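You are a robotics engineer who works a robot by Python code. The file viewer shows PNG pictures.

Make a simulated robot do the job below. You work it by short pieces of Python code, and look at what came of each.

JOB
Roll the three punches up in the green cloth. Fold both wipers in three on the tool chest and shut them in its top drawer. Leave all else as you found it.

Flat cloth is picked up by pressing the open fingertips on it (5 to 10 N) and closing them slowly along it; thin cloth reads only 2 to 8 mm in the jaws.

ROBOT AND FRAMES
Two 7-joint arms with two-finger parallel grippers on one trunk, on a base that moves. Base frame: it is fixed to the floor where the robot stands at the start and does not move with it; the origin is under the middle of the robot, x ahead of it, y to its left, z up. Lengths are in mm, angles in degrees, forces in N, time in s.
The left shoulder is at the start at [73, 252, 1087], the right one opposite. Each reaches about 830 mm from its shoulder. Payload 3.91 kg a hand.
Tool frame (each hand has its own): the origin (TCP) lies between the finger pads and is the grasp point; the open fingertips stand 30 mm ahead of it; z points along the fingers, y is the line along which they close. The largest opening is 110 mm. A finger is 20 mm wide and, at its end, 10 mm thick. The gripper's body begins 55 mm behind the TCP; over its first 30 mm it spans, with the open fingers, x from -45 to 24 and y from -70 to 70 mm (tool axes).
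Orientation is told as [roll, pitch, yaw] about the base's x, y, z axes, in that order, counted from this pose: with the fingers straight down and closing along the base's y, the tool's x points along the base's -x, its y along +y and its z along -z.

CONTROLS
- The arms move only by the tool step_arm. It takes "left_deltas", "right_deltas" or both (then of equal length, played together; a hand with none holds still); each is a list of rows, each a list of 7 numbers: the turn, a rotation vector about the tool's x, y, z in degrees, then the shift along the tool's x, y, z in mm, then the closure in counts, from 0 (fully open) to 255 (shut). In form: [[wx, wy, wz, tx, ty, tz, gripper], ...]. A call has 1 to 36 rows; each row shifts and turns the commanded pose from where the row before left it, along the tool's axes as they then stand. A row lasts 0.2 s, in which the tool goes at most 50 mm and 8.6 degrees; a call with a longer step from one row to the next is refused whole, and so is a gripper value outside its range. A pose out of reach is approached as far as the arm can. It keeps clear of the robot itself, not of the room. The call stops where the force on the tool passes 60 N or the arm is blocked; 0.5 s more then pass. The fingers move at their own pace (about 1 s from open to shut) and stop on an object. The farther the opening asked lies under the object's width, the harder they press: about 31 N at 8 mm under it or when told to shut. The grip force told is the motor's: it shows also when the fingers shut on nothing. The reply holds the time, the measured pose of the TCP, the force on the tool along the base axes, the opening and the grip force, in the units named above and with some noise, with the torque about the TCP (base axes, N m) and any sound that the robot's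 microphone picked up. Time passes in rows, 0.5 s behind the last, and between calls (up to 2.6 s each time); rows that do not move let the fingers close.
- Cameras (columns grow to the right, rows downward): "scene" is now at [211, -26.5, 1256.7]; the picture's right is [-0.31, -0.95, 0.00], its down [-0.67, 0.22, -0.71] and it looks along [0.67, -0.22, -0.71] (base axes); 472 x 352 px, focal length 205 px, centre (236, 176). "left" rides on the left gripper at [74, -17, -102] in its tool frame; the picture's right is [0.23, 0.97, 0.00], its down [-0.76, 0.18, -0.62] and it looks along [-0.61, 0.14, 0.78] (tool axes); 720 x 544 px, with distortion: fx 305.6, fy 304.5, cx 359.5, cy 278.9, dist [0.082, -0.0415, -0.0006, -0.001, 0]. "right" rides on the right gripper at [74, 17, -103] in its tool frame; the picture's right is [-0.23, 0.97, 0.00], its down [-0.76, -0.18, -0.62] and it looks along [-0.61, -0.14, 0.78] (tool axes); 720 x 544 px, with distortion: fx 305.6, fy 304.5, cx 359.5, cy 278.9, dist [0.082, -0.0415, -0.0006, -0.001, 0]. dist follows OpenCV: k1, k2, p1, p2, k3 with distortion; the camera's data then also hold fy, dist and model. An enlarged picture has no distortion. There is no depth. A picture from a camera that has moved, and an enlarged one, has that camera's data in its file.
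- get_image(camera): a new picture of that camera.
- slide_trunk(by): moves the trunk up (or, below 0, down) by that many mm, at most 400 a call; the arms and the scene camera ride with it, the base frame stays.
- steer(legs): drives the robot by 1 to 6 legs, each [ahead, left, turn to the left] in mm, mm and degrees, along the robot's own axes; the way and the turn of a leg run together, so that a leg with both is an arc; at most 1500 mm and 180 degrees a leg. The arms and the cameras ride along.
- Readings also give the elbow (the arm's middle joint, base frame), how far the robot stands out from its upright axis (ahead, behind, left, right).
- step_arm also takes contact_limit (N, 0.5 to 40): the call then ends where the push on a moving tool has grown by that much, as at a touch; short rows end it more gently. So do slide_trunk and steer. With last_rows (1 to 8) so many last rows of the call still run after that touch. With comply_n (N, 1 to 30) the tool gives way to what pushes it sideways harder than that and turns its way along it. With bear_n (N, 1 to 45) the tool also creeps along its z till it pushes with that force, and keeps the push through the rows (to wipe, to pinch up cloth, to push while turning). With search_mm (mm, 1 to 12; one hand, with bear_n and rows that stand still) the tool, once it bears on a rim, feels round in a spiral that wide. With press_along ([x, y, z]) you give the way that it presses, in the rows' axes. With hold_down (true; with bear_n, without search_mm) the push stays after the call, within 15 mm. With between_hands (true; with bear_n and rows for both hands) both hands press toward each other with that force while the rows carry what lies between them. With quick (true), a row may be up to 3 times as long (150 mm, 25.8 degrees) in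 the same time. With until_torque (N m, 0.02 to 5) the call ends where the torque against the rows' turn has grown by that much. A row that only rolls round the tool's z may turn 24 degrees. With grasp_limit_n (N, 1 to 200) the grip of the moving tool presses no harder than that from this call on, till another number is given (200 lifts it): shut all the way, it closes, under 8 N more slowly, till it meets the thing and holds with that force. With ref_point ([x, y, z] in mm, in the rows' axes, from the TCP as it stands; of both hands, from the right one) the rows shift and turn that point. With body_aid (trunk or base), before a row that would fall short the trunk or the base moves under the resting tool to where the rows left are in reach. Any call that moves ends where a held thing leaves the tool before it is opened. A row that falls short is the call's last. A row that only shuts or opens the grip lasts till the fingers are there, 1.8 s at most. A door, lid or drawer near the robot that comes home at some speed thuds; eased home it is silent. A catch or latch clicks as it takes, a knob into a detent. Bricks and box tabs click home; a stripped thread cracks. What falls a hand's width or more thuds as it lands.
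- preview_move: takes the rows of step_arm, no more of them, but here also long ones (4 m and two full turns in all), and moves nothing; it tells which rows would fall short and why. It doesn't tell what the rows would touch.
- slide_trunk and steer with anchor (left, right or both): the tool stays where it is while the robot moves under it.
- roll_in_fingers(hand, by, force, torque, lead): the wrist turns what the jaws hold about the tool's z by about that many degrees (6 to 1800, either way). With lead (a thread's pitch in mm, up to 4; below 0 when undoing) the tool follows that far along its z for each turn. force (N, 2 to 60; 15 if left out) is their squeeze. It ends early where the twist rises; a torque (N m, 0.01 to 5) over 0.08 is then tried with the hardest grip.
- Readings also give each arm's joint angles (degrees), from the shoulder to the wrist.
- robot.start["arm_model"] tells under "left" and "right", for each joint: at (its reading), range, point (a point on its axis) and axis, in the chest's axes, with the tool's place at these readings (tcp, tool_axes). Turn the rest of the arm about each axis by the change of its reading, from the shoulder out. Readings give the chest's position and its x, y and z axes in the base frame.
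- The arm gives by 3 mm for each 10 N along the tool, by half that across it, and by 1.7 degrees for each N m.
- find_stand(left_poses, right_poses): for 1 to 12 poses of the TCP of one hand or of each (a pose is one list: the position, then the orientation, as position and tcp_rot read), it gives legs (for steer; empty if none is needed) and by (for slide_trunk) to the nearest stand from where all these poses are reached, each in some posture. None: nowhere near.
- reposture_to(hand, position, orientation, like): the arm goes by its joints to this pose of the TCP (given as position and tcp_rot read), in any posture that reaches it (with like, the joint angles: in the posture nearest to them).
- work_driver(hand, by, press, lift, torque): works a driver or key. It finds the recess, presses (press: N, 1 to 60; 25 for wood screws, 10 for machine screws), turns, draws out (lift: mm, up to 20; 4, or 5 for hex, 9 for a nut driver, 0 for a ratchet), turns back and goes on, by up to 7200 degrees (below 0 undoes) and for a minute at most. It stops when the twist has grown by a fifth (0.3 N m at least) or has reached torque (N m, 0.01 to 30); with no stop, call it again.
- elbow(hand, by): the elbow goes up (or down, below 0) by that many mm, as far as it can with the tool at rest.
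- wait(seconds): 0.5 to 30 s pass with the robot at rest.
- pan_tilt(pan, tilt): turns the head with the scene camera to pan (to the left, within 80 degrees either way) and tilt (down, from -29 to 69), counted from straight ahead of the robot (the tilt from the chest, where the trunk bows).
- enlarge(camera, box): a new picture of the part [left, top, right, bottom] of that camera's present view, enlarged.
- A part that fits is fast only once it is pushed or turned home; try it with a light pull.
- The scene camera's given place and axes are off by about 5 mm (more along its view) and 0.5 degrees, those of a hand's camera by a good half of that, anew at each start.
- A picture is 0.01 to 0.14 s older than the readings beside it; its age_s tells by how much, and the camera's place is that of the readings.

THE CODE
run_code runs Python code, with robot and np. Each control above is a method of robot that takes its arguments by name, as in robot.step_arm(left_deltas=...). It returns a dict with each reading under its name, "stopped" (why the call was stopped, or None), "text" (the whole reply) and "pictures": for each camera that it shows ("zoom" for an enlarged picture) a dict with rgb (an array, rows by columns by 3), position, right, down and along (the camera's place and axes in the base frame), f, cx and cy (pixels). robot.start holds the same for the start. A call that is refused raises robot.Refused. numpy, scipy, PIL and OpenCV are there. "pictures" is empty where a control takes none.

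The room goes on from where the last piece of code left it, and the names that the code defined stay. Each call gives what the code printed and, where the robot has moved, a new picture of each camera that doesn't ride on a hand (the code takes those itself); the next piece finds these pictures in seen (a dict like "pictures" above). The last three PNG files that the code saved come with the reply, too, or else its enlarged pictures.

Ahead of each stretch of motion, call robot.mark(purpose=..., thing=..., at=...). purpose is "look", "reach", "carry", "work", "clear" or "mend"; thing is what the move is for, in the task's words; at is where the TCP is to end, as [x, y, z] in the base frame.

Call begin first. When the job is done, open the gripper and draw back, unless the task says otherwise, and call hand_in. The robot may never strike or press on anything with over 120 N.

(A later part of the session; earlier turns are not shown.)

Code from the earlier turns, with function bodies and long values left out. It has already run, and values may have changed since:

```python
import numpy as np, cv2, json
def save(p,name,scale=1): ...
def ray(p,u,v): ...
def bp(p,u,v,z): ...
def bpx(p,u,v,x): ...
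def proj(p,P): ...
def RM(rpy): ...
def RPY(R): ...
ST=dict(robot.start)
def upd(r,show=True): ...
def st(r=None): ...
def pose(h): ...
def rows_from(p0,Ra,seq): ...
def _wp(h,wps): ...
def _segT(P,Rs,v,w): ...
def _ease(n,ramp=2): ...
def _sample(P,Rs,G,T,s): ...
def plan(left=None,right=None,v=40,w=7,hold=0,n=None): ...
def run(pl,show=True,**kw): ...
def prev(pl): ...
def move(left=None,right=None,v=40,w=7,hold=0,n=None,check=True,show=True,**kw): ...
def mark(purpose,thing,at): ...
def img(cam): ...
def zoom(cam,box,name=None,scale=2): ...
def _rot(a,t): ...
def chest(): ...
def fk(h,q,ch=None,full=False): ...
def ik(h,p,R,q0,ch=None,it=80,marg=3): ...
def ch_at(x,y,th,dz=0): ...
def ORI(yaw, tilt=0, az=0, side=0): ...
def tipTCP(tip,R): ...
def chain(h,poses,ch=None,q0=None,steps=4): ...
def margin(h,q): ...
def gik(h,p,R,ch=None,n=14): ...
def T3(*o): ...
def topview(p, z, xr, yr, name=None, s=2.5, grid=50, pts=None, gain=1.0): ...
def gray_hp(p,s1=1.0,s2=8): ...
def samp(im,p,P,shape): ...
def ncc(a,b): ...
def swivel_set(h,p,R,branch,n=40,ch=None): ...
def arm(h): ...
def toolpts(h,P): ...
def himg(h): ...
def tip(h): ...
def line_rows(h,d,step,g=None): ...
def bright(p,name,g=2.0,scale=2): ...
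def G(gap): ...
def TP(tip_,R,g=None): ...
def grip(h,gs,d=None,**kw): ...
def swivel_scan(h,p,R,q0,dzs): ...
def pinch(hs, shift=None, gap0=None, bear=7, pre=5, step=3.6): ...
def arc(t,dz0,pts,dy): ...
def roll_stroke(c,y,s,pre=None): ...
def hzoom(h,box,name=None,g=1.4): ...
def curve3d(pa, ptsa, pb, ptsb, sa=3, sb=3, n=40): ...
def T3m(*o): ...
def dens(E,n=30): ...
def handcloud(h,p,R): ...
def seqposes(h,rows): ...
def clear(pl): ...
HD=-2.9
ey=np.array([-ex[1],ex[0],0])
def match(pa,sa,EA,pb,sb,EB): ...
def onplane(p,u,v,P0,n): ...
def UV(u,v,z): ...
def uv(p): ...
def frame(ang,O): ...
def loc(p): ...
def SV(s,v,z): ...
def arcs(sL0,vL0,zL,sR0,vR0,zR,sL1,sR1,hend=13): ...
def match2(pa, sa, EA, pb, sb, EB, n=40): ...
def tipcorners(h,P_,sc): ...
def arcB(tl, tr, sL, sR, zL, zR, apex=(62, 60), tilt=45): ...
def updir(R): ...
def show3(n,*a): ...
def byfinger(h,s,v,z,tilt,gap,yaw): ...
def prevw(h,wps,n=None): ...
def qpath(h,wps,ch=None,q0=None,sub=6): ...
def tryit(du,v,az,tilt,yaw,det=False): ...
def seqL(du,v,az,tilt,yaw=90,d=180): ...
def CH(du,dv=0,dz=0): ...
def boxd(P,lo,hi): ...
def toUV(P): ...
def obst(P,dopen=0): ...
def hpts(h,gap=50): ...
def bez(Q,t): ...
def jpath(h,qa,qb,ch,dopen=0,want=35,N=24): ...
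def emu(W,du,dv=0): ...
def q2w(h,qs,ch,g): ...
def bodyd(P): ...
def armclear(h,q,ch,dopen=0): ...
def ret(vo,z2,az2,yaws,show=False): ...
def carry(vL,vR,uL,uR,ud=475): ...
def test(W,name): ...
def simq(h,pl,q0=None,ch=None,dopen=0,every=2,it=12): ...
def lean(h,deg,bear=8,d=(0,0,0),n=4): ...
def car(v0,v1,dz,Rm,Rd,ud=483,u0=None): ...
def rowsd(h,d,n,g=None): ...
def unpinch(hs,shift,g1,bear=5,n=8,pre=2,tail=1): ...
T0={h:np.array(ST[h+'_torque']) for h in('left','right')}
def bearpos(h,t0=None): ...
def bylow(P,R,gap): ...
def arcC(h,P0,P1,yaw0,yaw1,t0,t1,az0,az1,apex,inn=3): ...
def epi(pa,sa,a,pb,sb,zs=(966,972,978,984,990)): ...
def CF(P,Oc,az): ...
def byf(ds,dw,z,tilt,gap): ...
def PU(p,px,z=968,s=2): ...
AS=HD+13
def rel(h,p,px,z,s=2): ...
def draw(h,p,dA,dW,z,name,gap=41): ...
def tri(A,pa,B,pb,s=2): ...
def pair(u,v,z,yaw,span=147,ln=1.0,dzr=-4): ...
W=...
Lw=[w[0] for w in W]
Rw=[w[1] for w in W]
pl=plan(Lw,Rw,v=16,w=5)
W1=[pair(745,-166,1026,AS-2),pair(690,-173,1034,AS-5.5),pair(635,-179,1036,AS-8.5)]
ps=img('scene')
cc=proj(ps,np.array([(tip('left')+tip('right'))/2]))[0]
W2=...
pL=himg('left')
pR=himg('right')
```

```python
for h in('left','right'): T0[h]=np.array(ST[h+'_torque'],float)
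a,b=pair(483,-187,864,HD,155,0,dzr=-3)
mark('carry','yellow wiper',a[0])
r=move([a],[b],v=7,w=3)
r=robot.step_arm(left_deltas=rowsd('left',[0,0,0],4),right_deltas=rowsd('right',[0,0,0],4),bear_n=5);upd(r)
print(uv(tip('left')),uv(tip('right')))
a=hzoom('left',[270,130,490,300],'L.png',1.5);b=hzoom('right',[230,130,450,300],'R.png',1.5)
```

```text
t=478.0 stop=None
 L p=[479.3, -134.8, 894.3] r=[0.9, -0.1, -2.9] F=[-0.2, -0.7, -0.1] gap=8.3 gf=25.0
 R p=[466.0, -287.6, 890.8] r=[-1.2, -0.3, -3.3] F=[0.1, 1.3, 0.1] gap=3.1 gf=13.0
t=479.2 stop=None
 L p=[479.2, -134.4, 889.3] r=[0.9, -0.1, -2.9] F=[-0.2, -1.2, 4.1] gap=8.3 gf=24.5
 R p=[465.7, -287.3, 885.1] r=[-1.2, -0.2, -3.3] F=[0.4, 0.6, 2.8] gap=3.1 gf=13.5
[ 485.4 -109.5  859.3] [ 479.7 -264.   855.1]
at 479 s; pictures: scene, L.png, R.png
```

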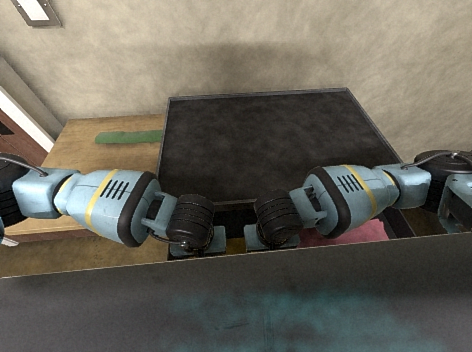

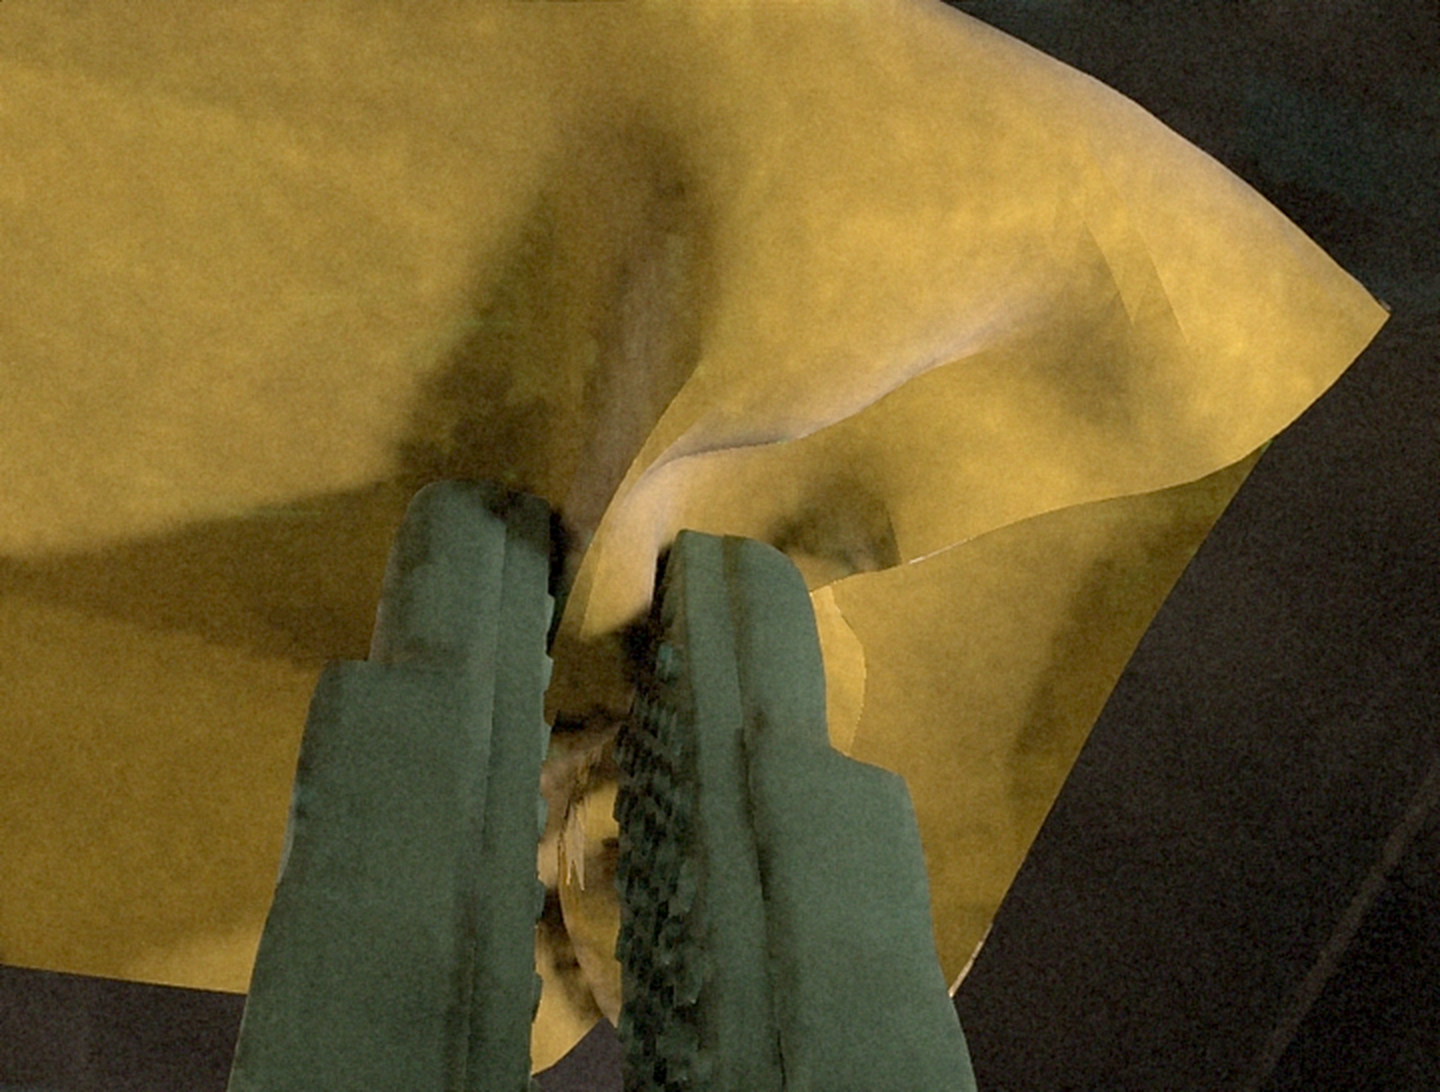

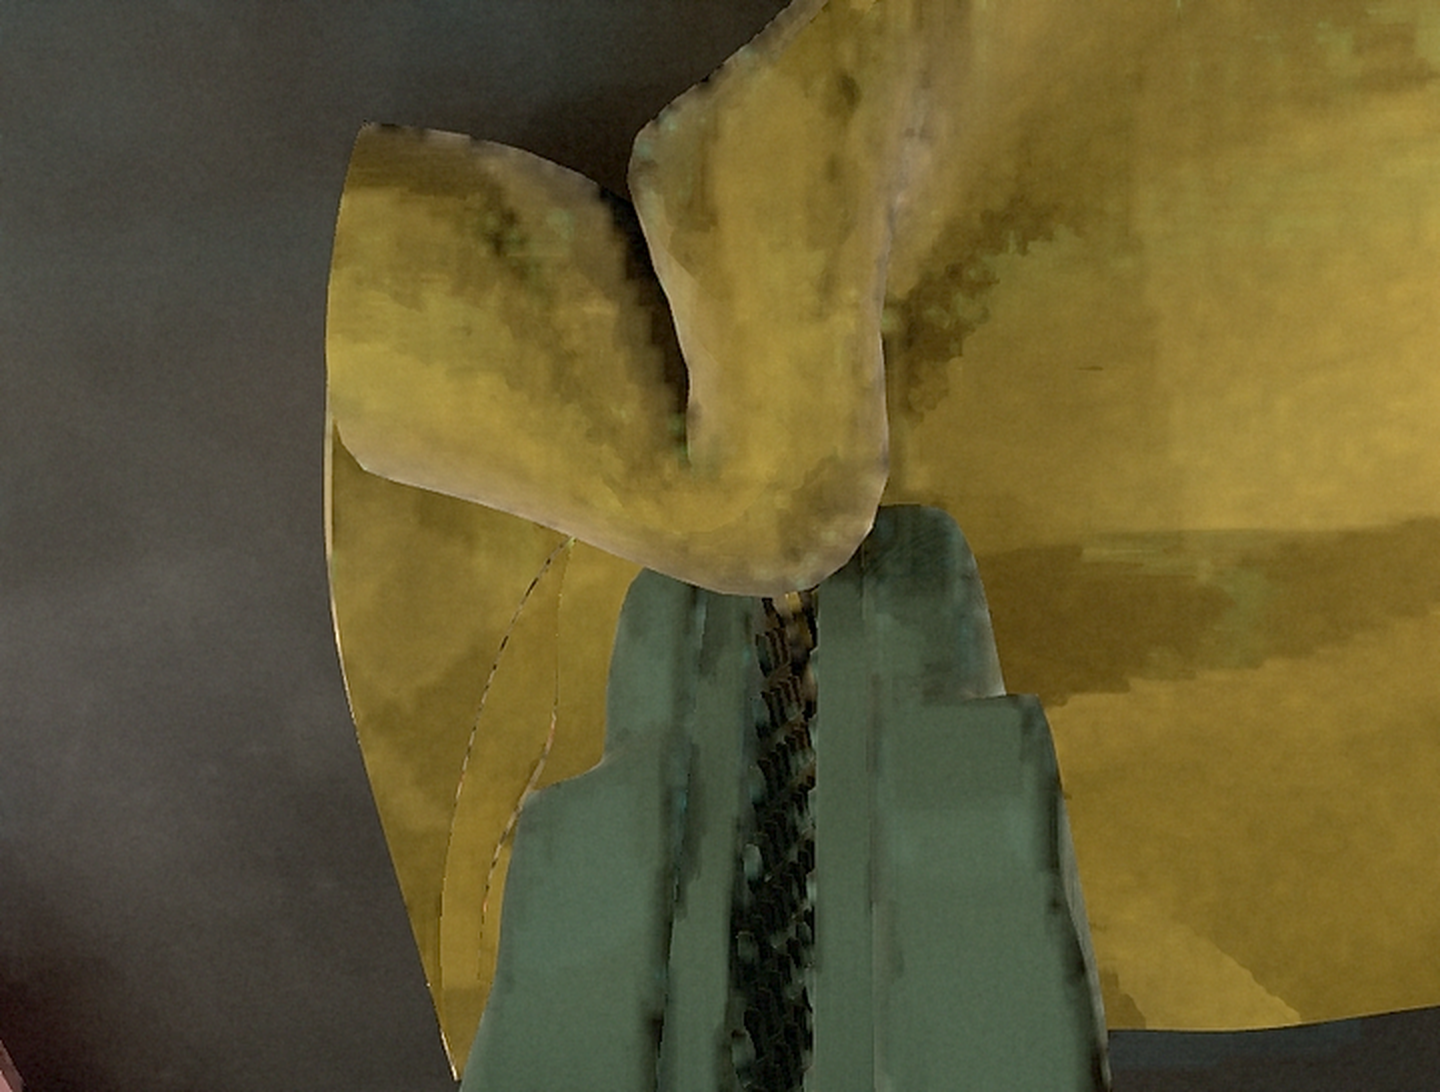

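```python
mark('work','yellow wiper',pose('left')[0]+16*ey)
r=unpinch(['left','right'],{'left':16*ey,'right':-17*ey},41,bear=5,pre=1)
print(uv(tip('left')),uv(tip('right')))
a=hzoom('left',[230,100,530,330],'L.png',1.5);b=hzoom('right',[190,100,490,330],'R.png',1.5)
```

```text
t=481.4 stop=None
 L p=[480.5, -118.8, 888.2] r=[0.7, -0.3, -2.8] F=[-0.5, -1.9, 5.3] gap=40.3 gf=0.2
 R p=[464.8, -303.1, 885.0] r=[-0.9, 0.1, -3.0] F=[-0.1, 2.4, 4.4] gap=40.3 gf=0.1
[486.1 -94.  858.2] [ 479.5 -279.7  855. ]
at 481 s; pictures: scene, L.png, R.png
```

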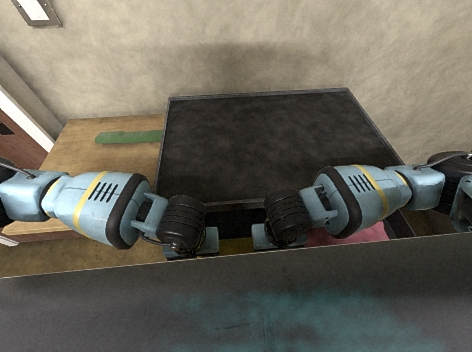

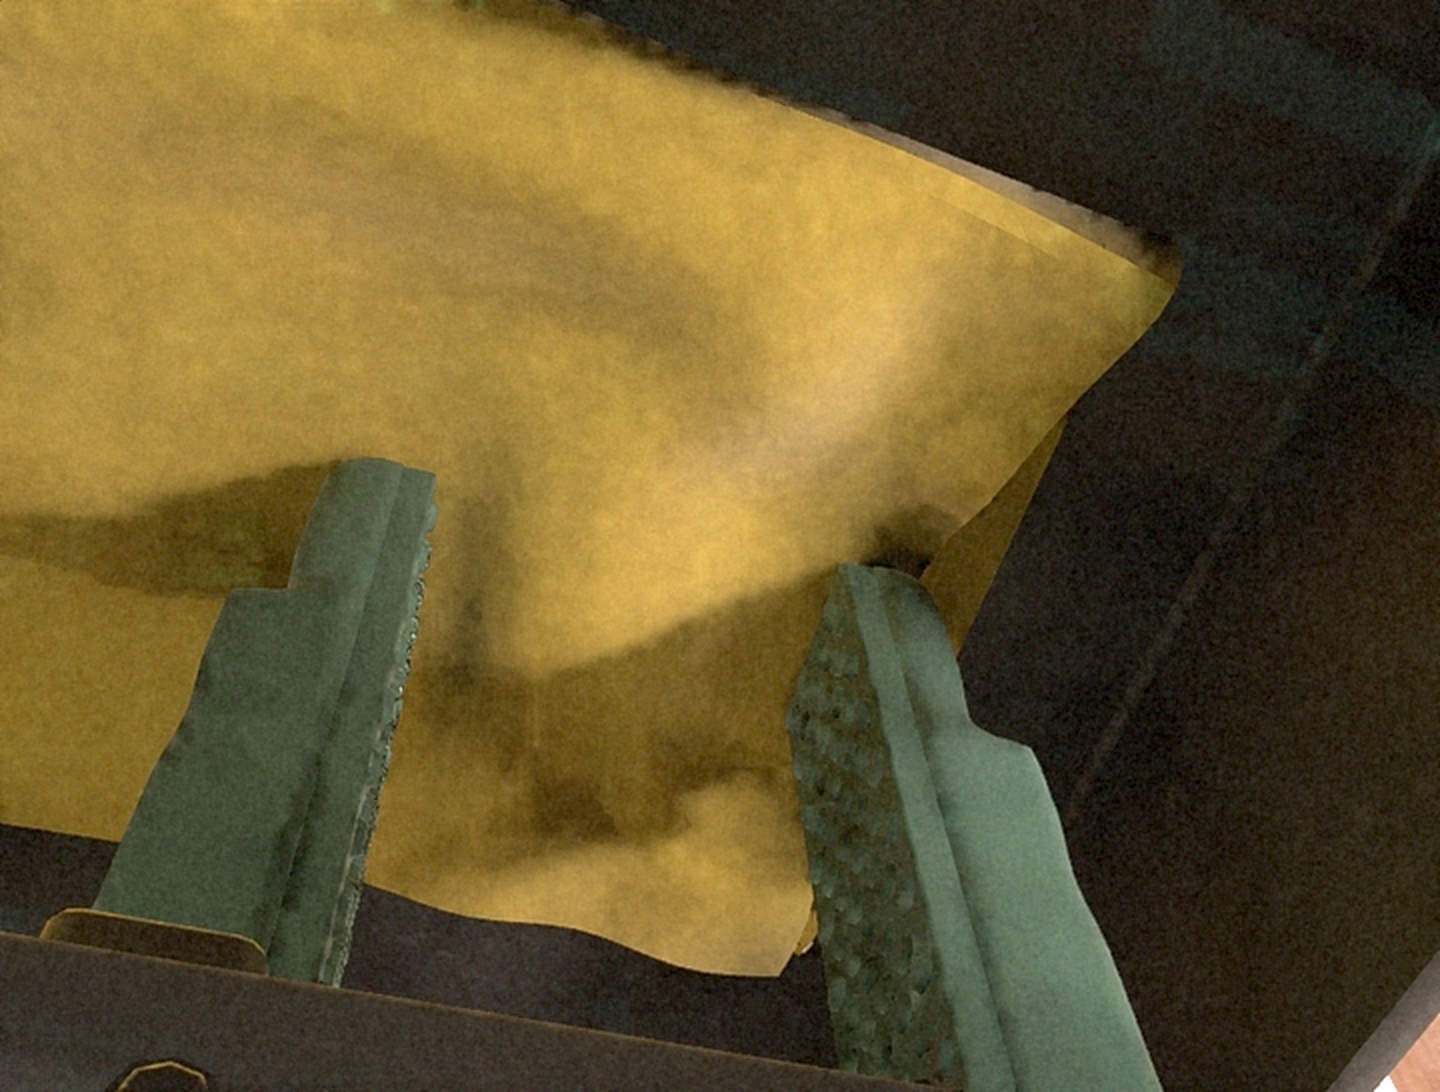

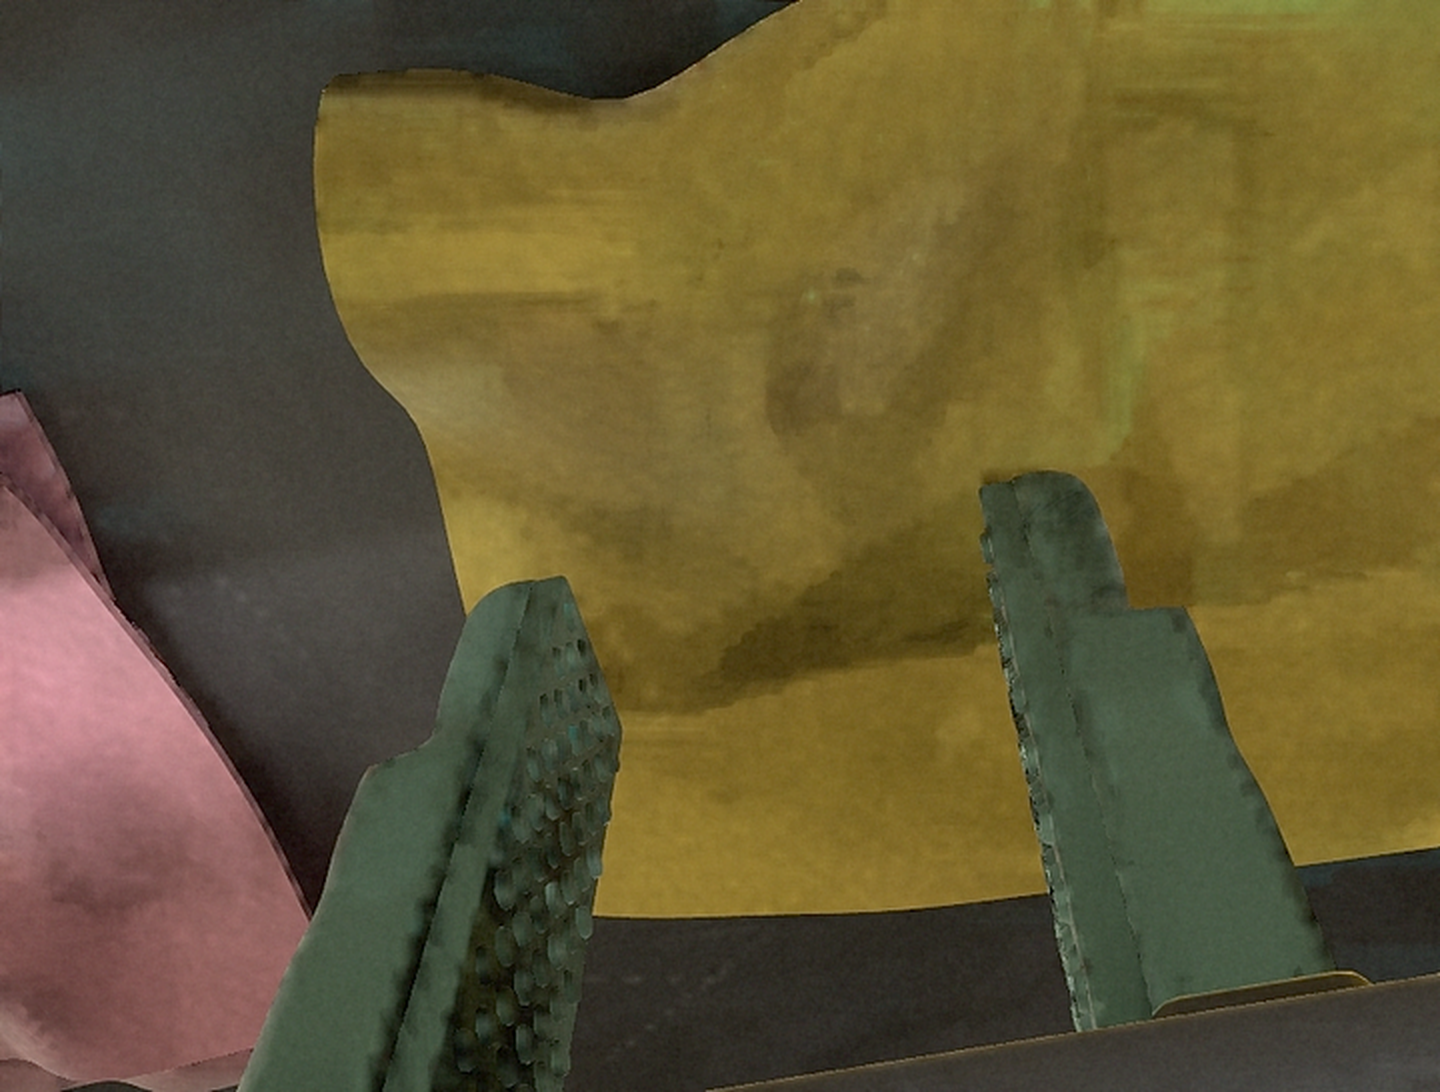

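```python
tl=tip('left');tr=tip('right');Rl=pose('left')[1];Rr=pose('right')[1]
Rv=ORI(HD,0,HD)
Lw=[TP(tl+[0,0,25],Rl),TP(UV(492,-100,985),Rv)];Rw=[TP(tr+[0,0,25],Rr),TP(UV(492,-280,982),Rv)]
pl=plan(Lw,Rw,v=22);print(prev(pl));simq('right',pl,dopen=181,every=3)
mark('clear','yellow wiper',Lw[-1][0]);r=move(Lw,Rw,v=22)
pL=himg('left');bright(pL,'L.png',1.5)
pR=himg('right');bright(pR,'R.png',1.5)
print(ST['stands out'])
```

```text
every row is in reach
   2 [82, 34, -97, 133, 66, -89, 101] 0 elb [ 509. -584. 1138.] wr [ 480. -277. 1117.] 103
   5 [93, 34, -95, 136, 78, -89, 102] 0 elb [ 523. -585. 1196.] wr [ 488. -279. 1181.] 156
t=483.4 stop=None
 L p=[487.0, -125.1, 1013.3] r=[0.5, 0.1, -2.8] F=[-0.4, 0.4, -0.1] gap=40.3 gf=0.1
 R p=[477.0, -305.0, 1010.4] r=[-0.6, -0.1, -3.1] F=[0.0, 0.0, -0.1] gap=40.6 gf=0.1
[390.0, 280.0, 440.0, 480.0]
at 483 s; pictures: scene, L.png, R.png
```

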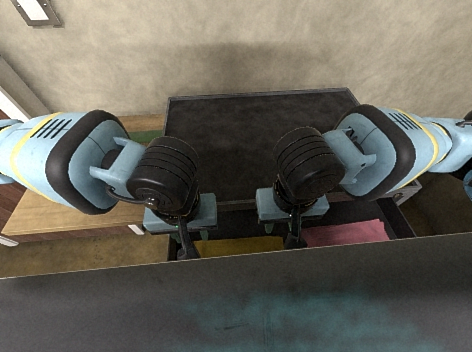

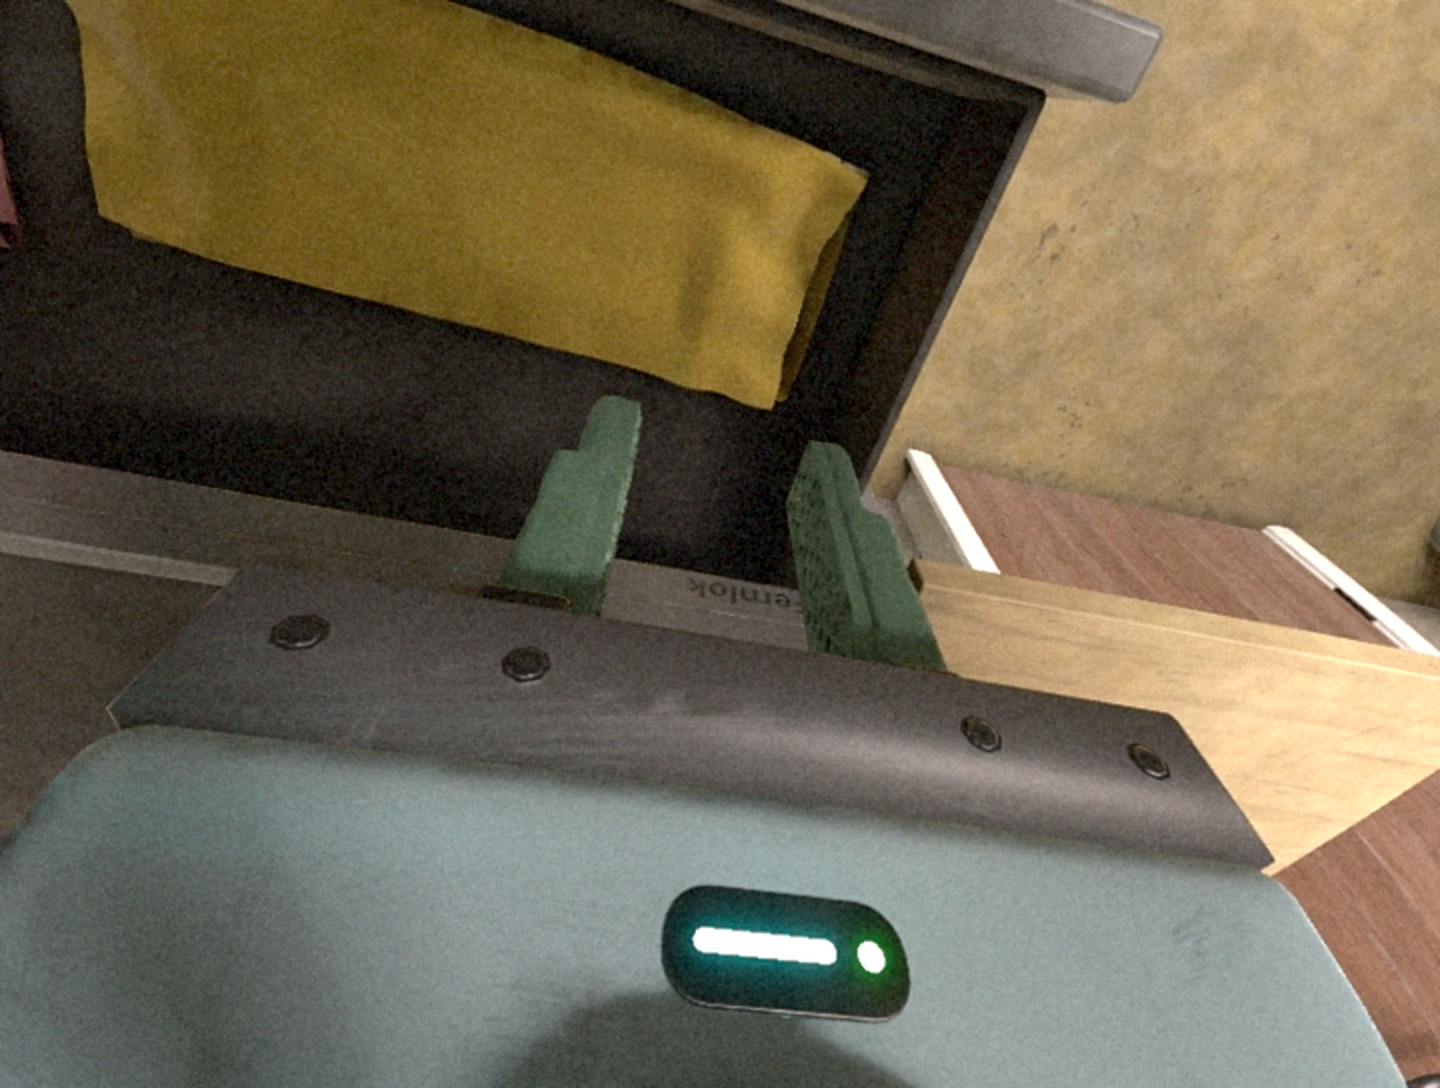

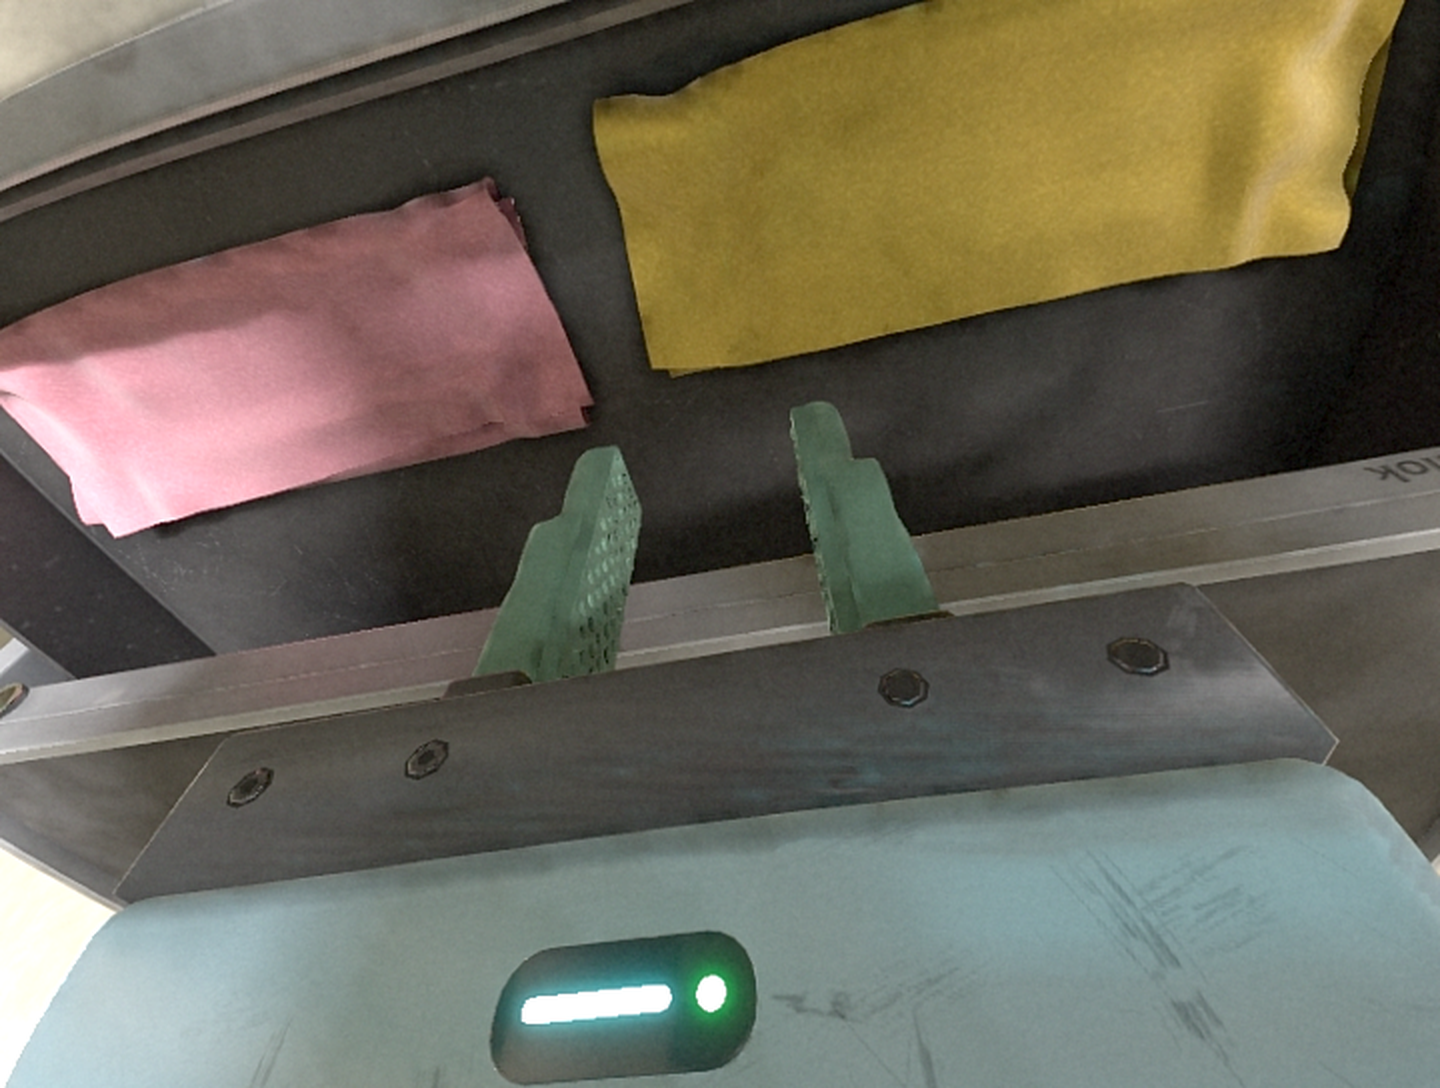

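```python
topview(pL,860,(390,560),(-380,-30),'TL.png',s=3.5,gain=1.6)
topview(pR,857,(370,560),(-680,-30),'TR.png',s=2.2,gain=1.4)
def tri2(A,pa,B,pb,s=2,off=(7,-10,4)):
    o1,d1=ray(A,pa[0]/s,pa[1]/s);o2,d2=ray(B,pb[0]/s,pb[1]/s)
    d1=d1/np.linalg.norm(d1);d2=d2/np.linalg.norm(d2)
    o2=o2+(UV(*off)-UV(0,0,0))
    t=np.linalg.lstsq(np.stack([d1,-d2],1),o2-o1,rcond=None)[0]
    P1=o1+t[0]*d1;P2=o2+t[1]*d2
    return uv((P1+P2)/2).round(0),round(float(np.linalg.norm(P1-P2)),1)
for off in[(0,0,0),(5,-3,3)]:
    print(tri2(pL,(773,409),pR,(1340,248),off=off),tri2(pL,(99,214),pR,(651,369),off=off))
a=hzoom('left',[290,50,490,220],'L.png',1.7)
```

```text
(array([519., -69., 879.]), 4.1) (array([ 507., -309.,  873.]), 4.2)
(array([524., -68., 876.]), 1.7) (array([ 512., -314.,  869.]), 1.4)
at 483 s; pictures: TL.png, TR.png, L.png
```

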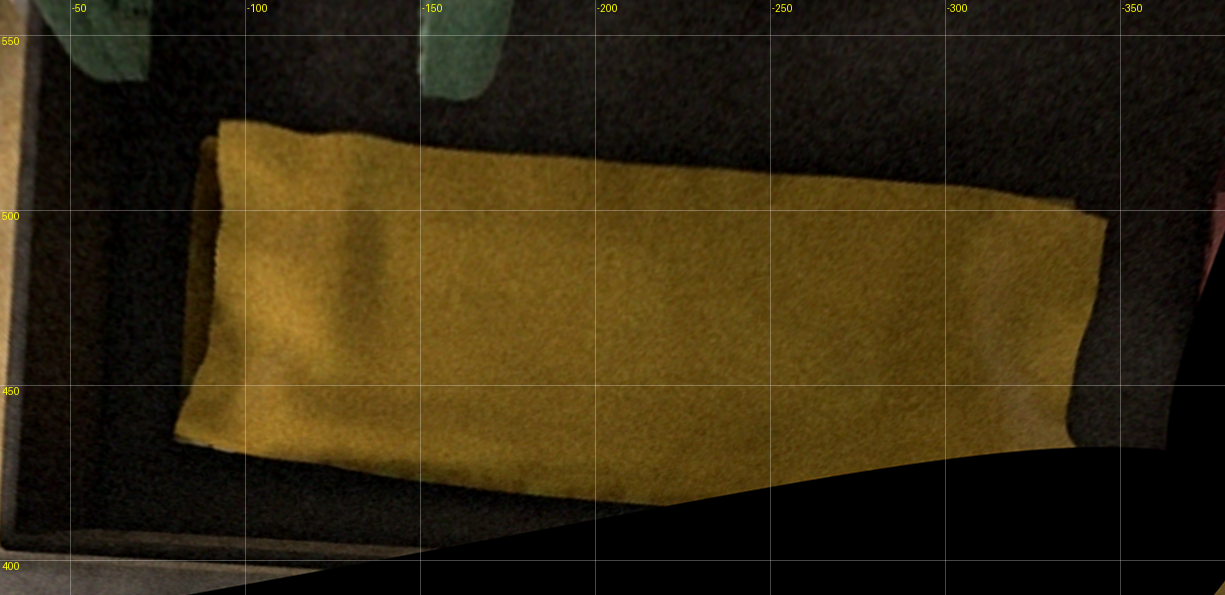

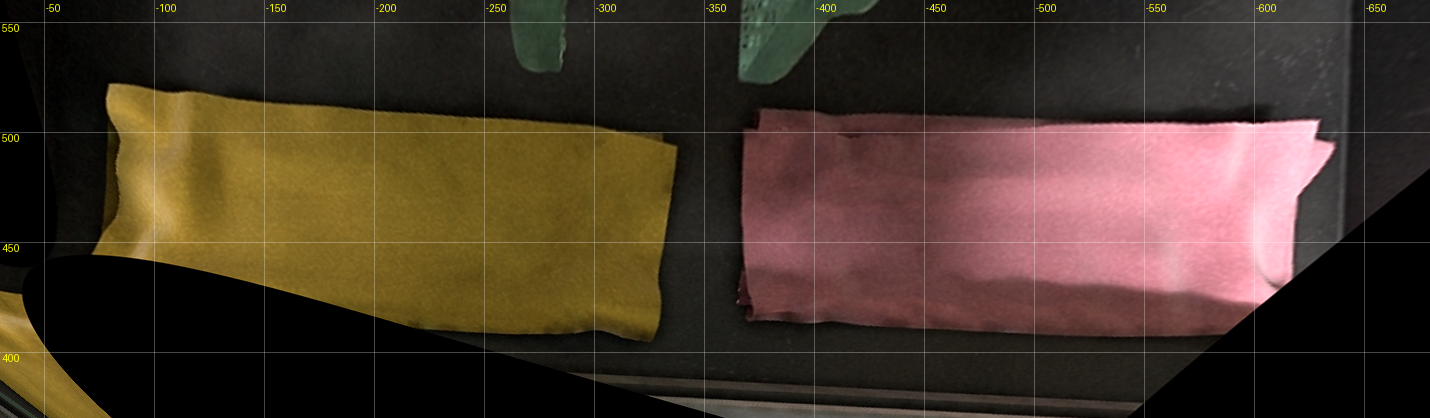

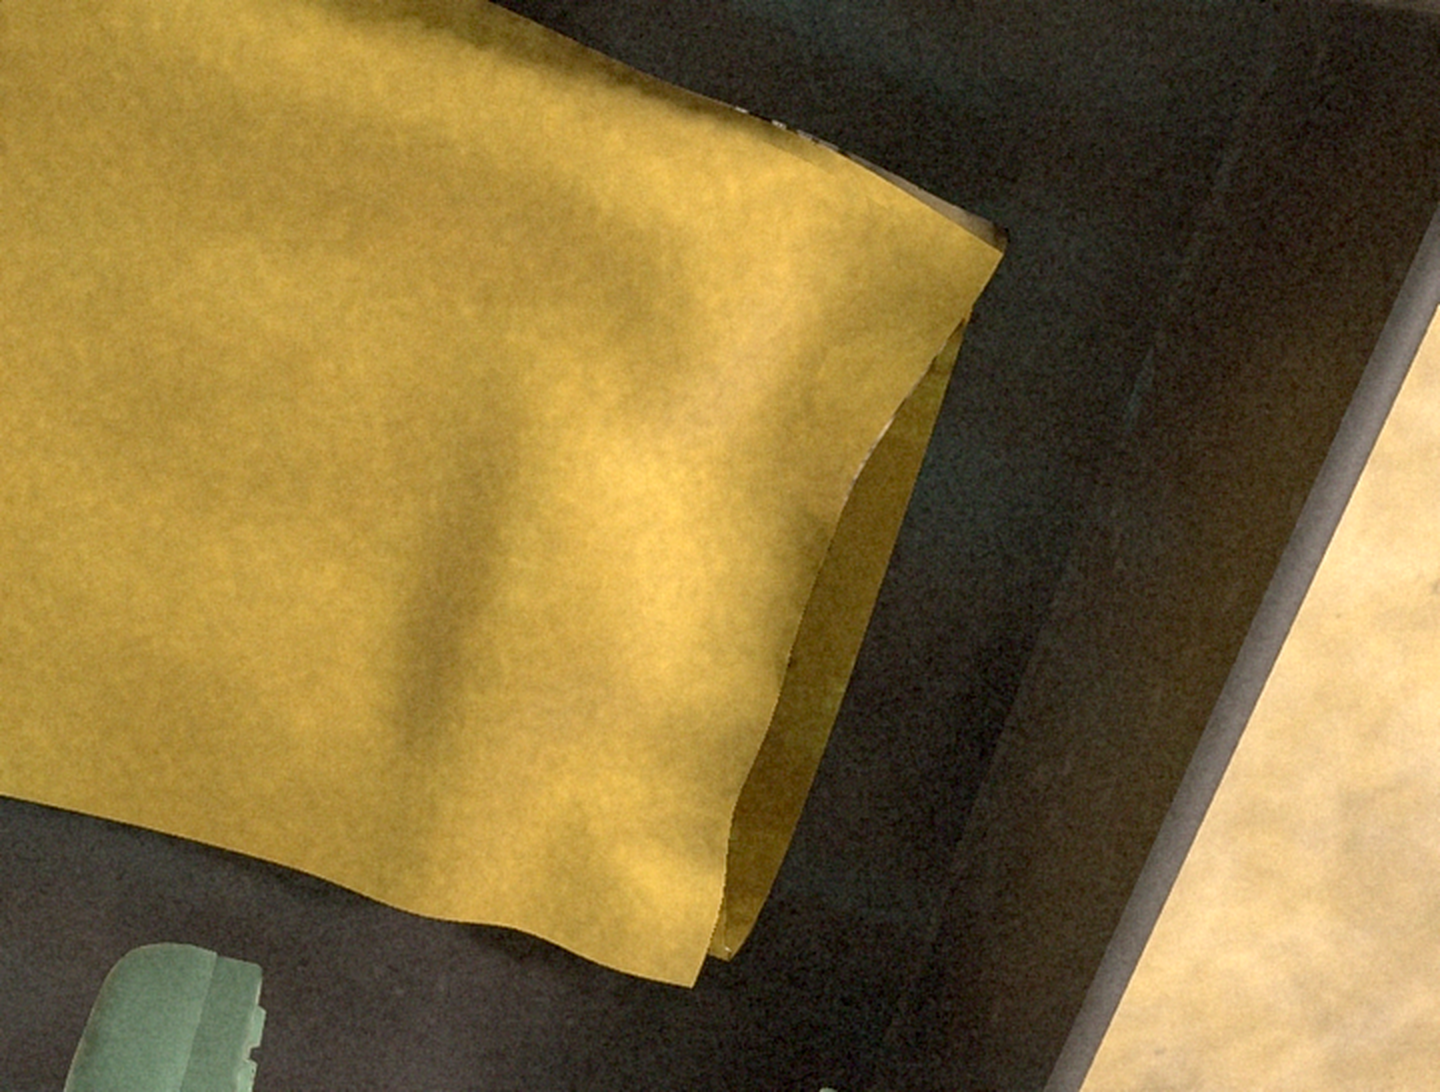

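```python
a=hzoom('left',[350,110,480,215],'L.png',2.2)
b=hzoom('right',[560,0,720,140],'R.png',1.8)
pz=zoom('scene',[170,215,270,290],'Y.png',2)
```

```text
at 483 s; pictures: L.png, R.png, Y.png
```

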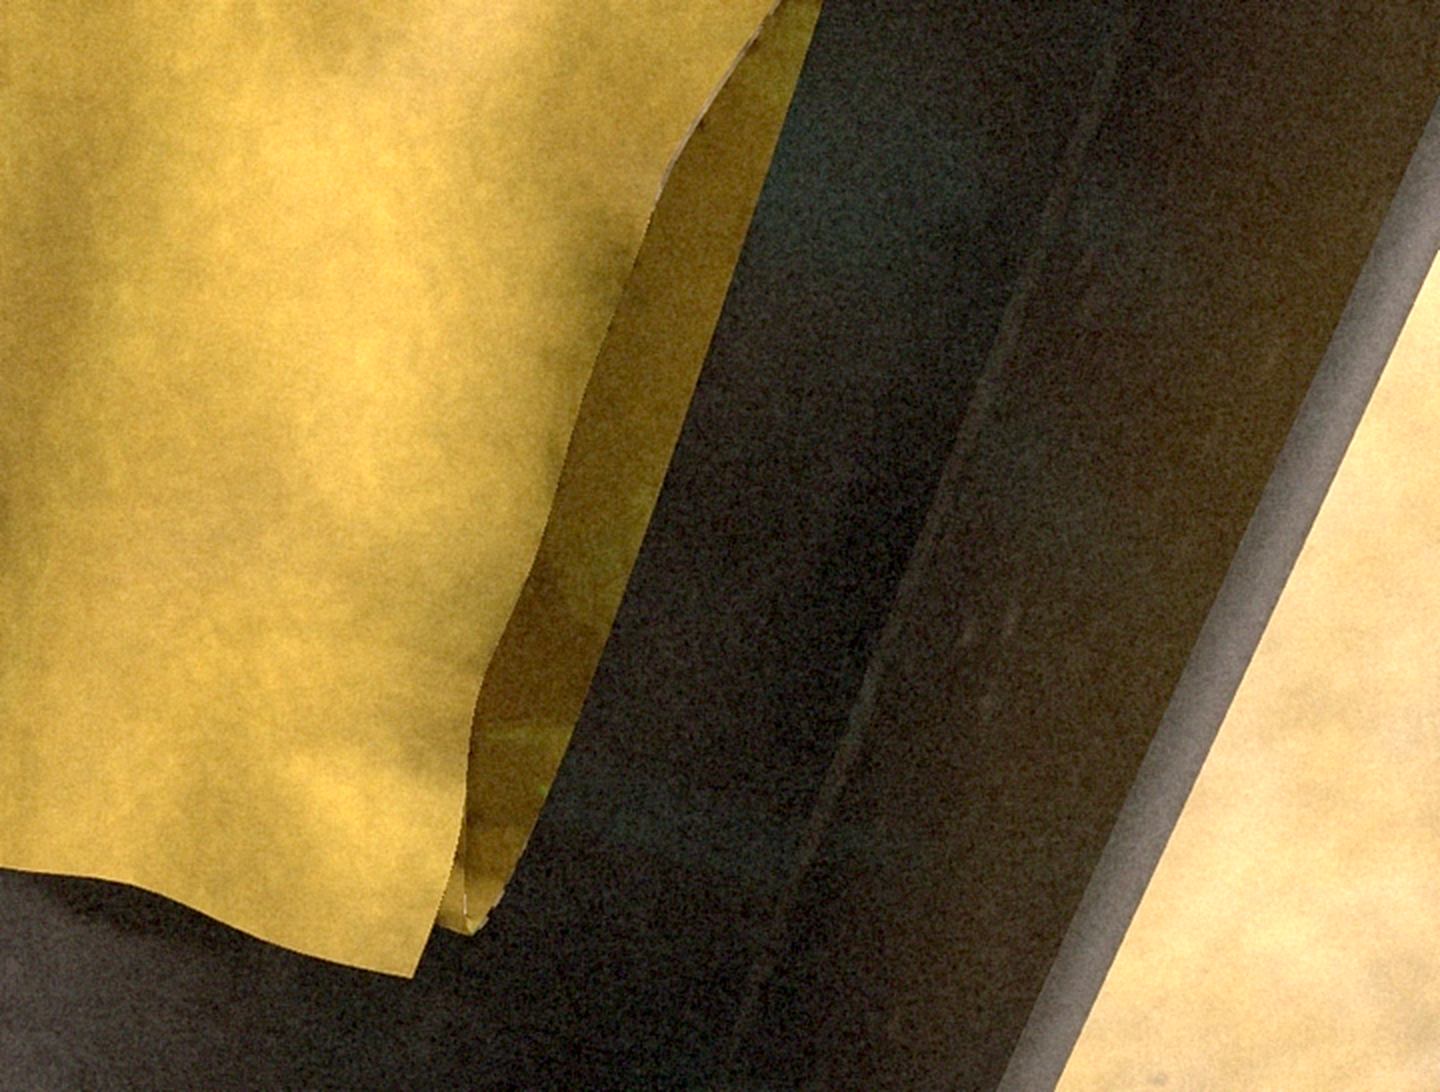

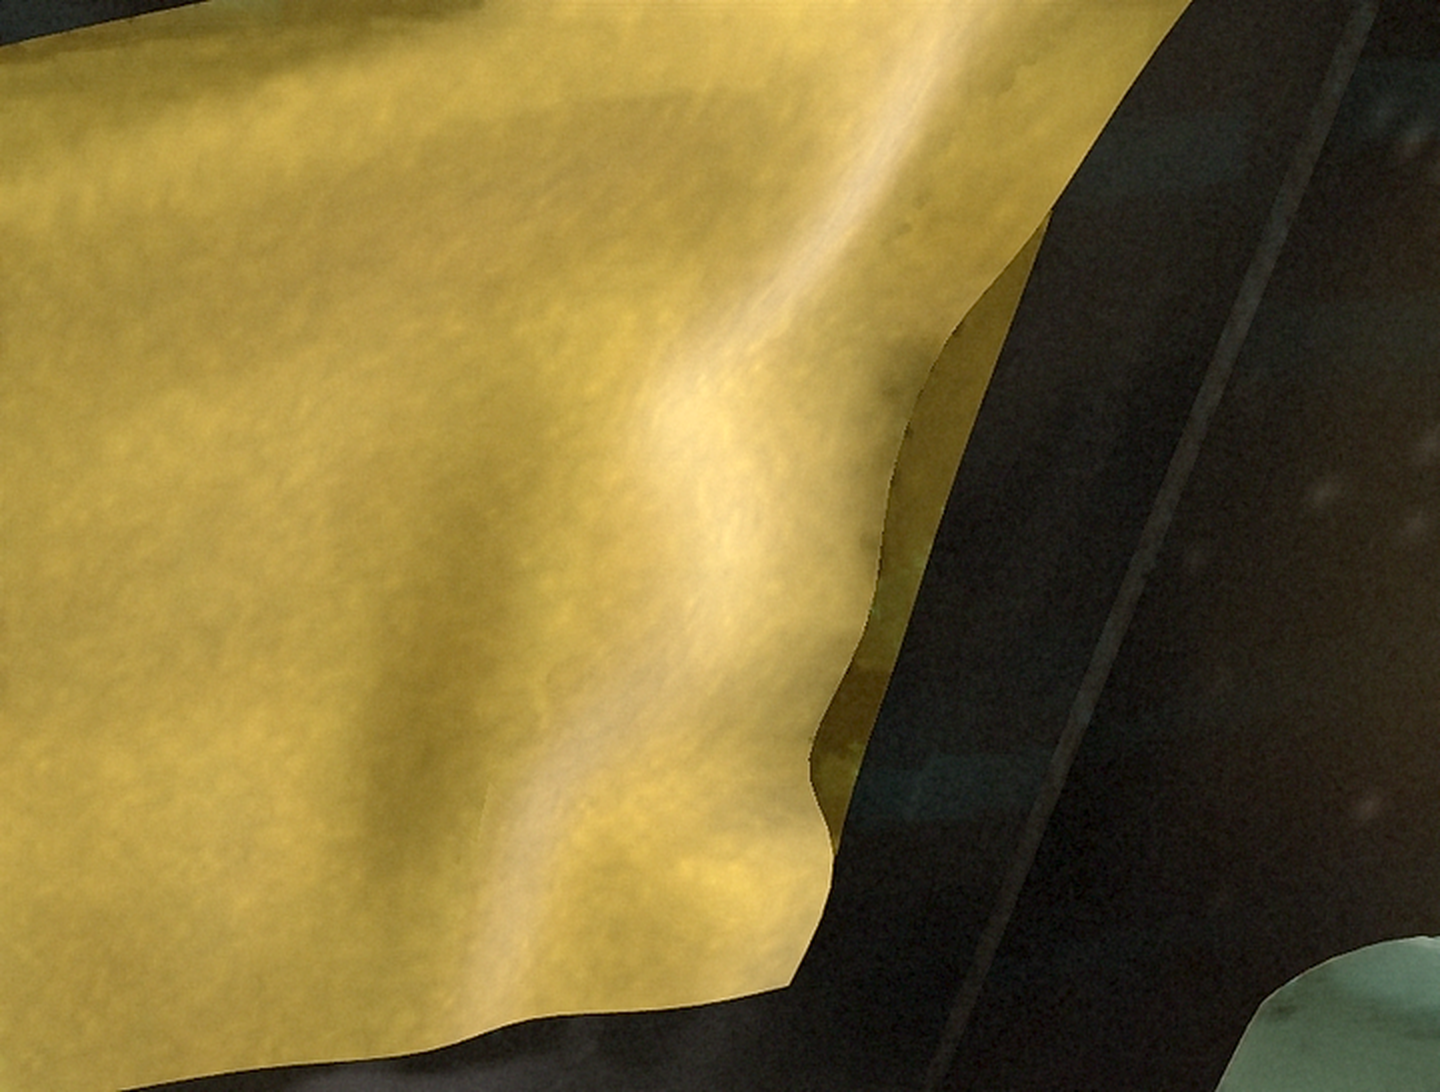

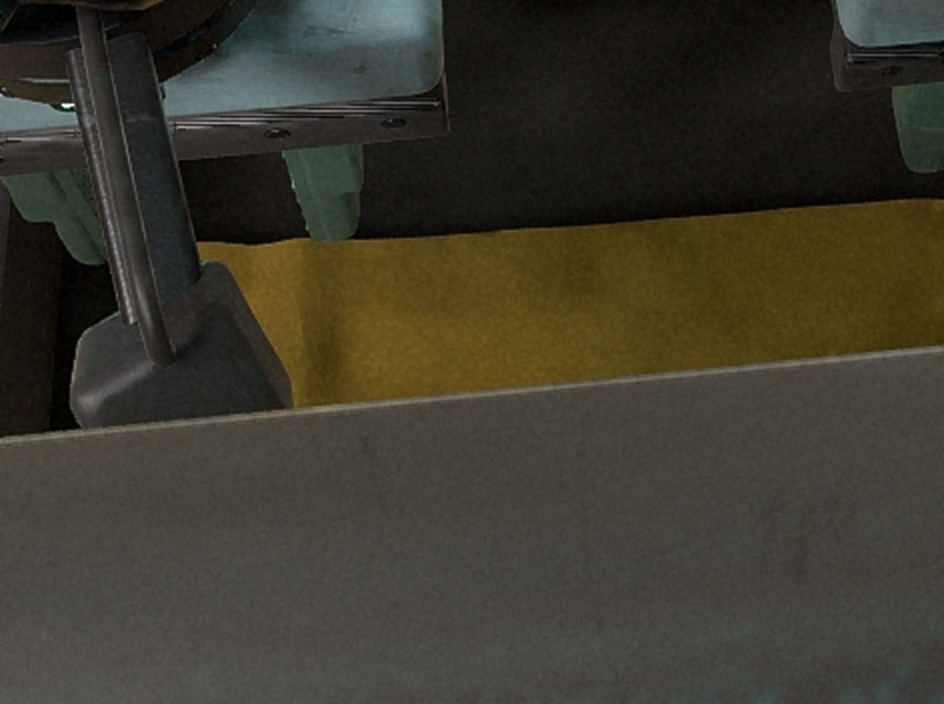

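```python
mark('reach','top drawer',tipTCP(UV(317,-280,982),Rv))
r=robot.steer(legs=[[-175,0,0]]);upd(r)
print(ST['robot x, y, heading'],uv(tip('left')),uv(tip('right')))
pR=himg('right');bright(pR,'R.png',1.3)
pL=himg('left');bright(pL,'L.png',1.3)
```

```text
t=485.5 stop=None
 L p=[311.8, -115.5, 1012.9] r=[0.5, 0.2, -2.9] F=[-0.3, 0.0, 0.0] gap=40.3 gf=0.1
 R p=[302.1, -295.3, 1009.9] r=[-0.6, -0.1, -3.2] F=[0.3, 0.2, 0.0] gap=40.6 gf=0.0
[33.9, -169.2, -3.1] [317.1 -99.3 982.9] [ 316.7 -280.   979.9]
at 486 s; pictures: scene, R.png, L.png
```

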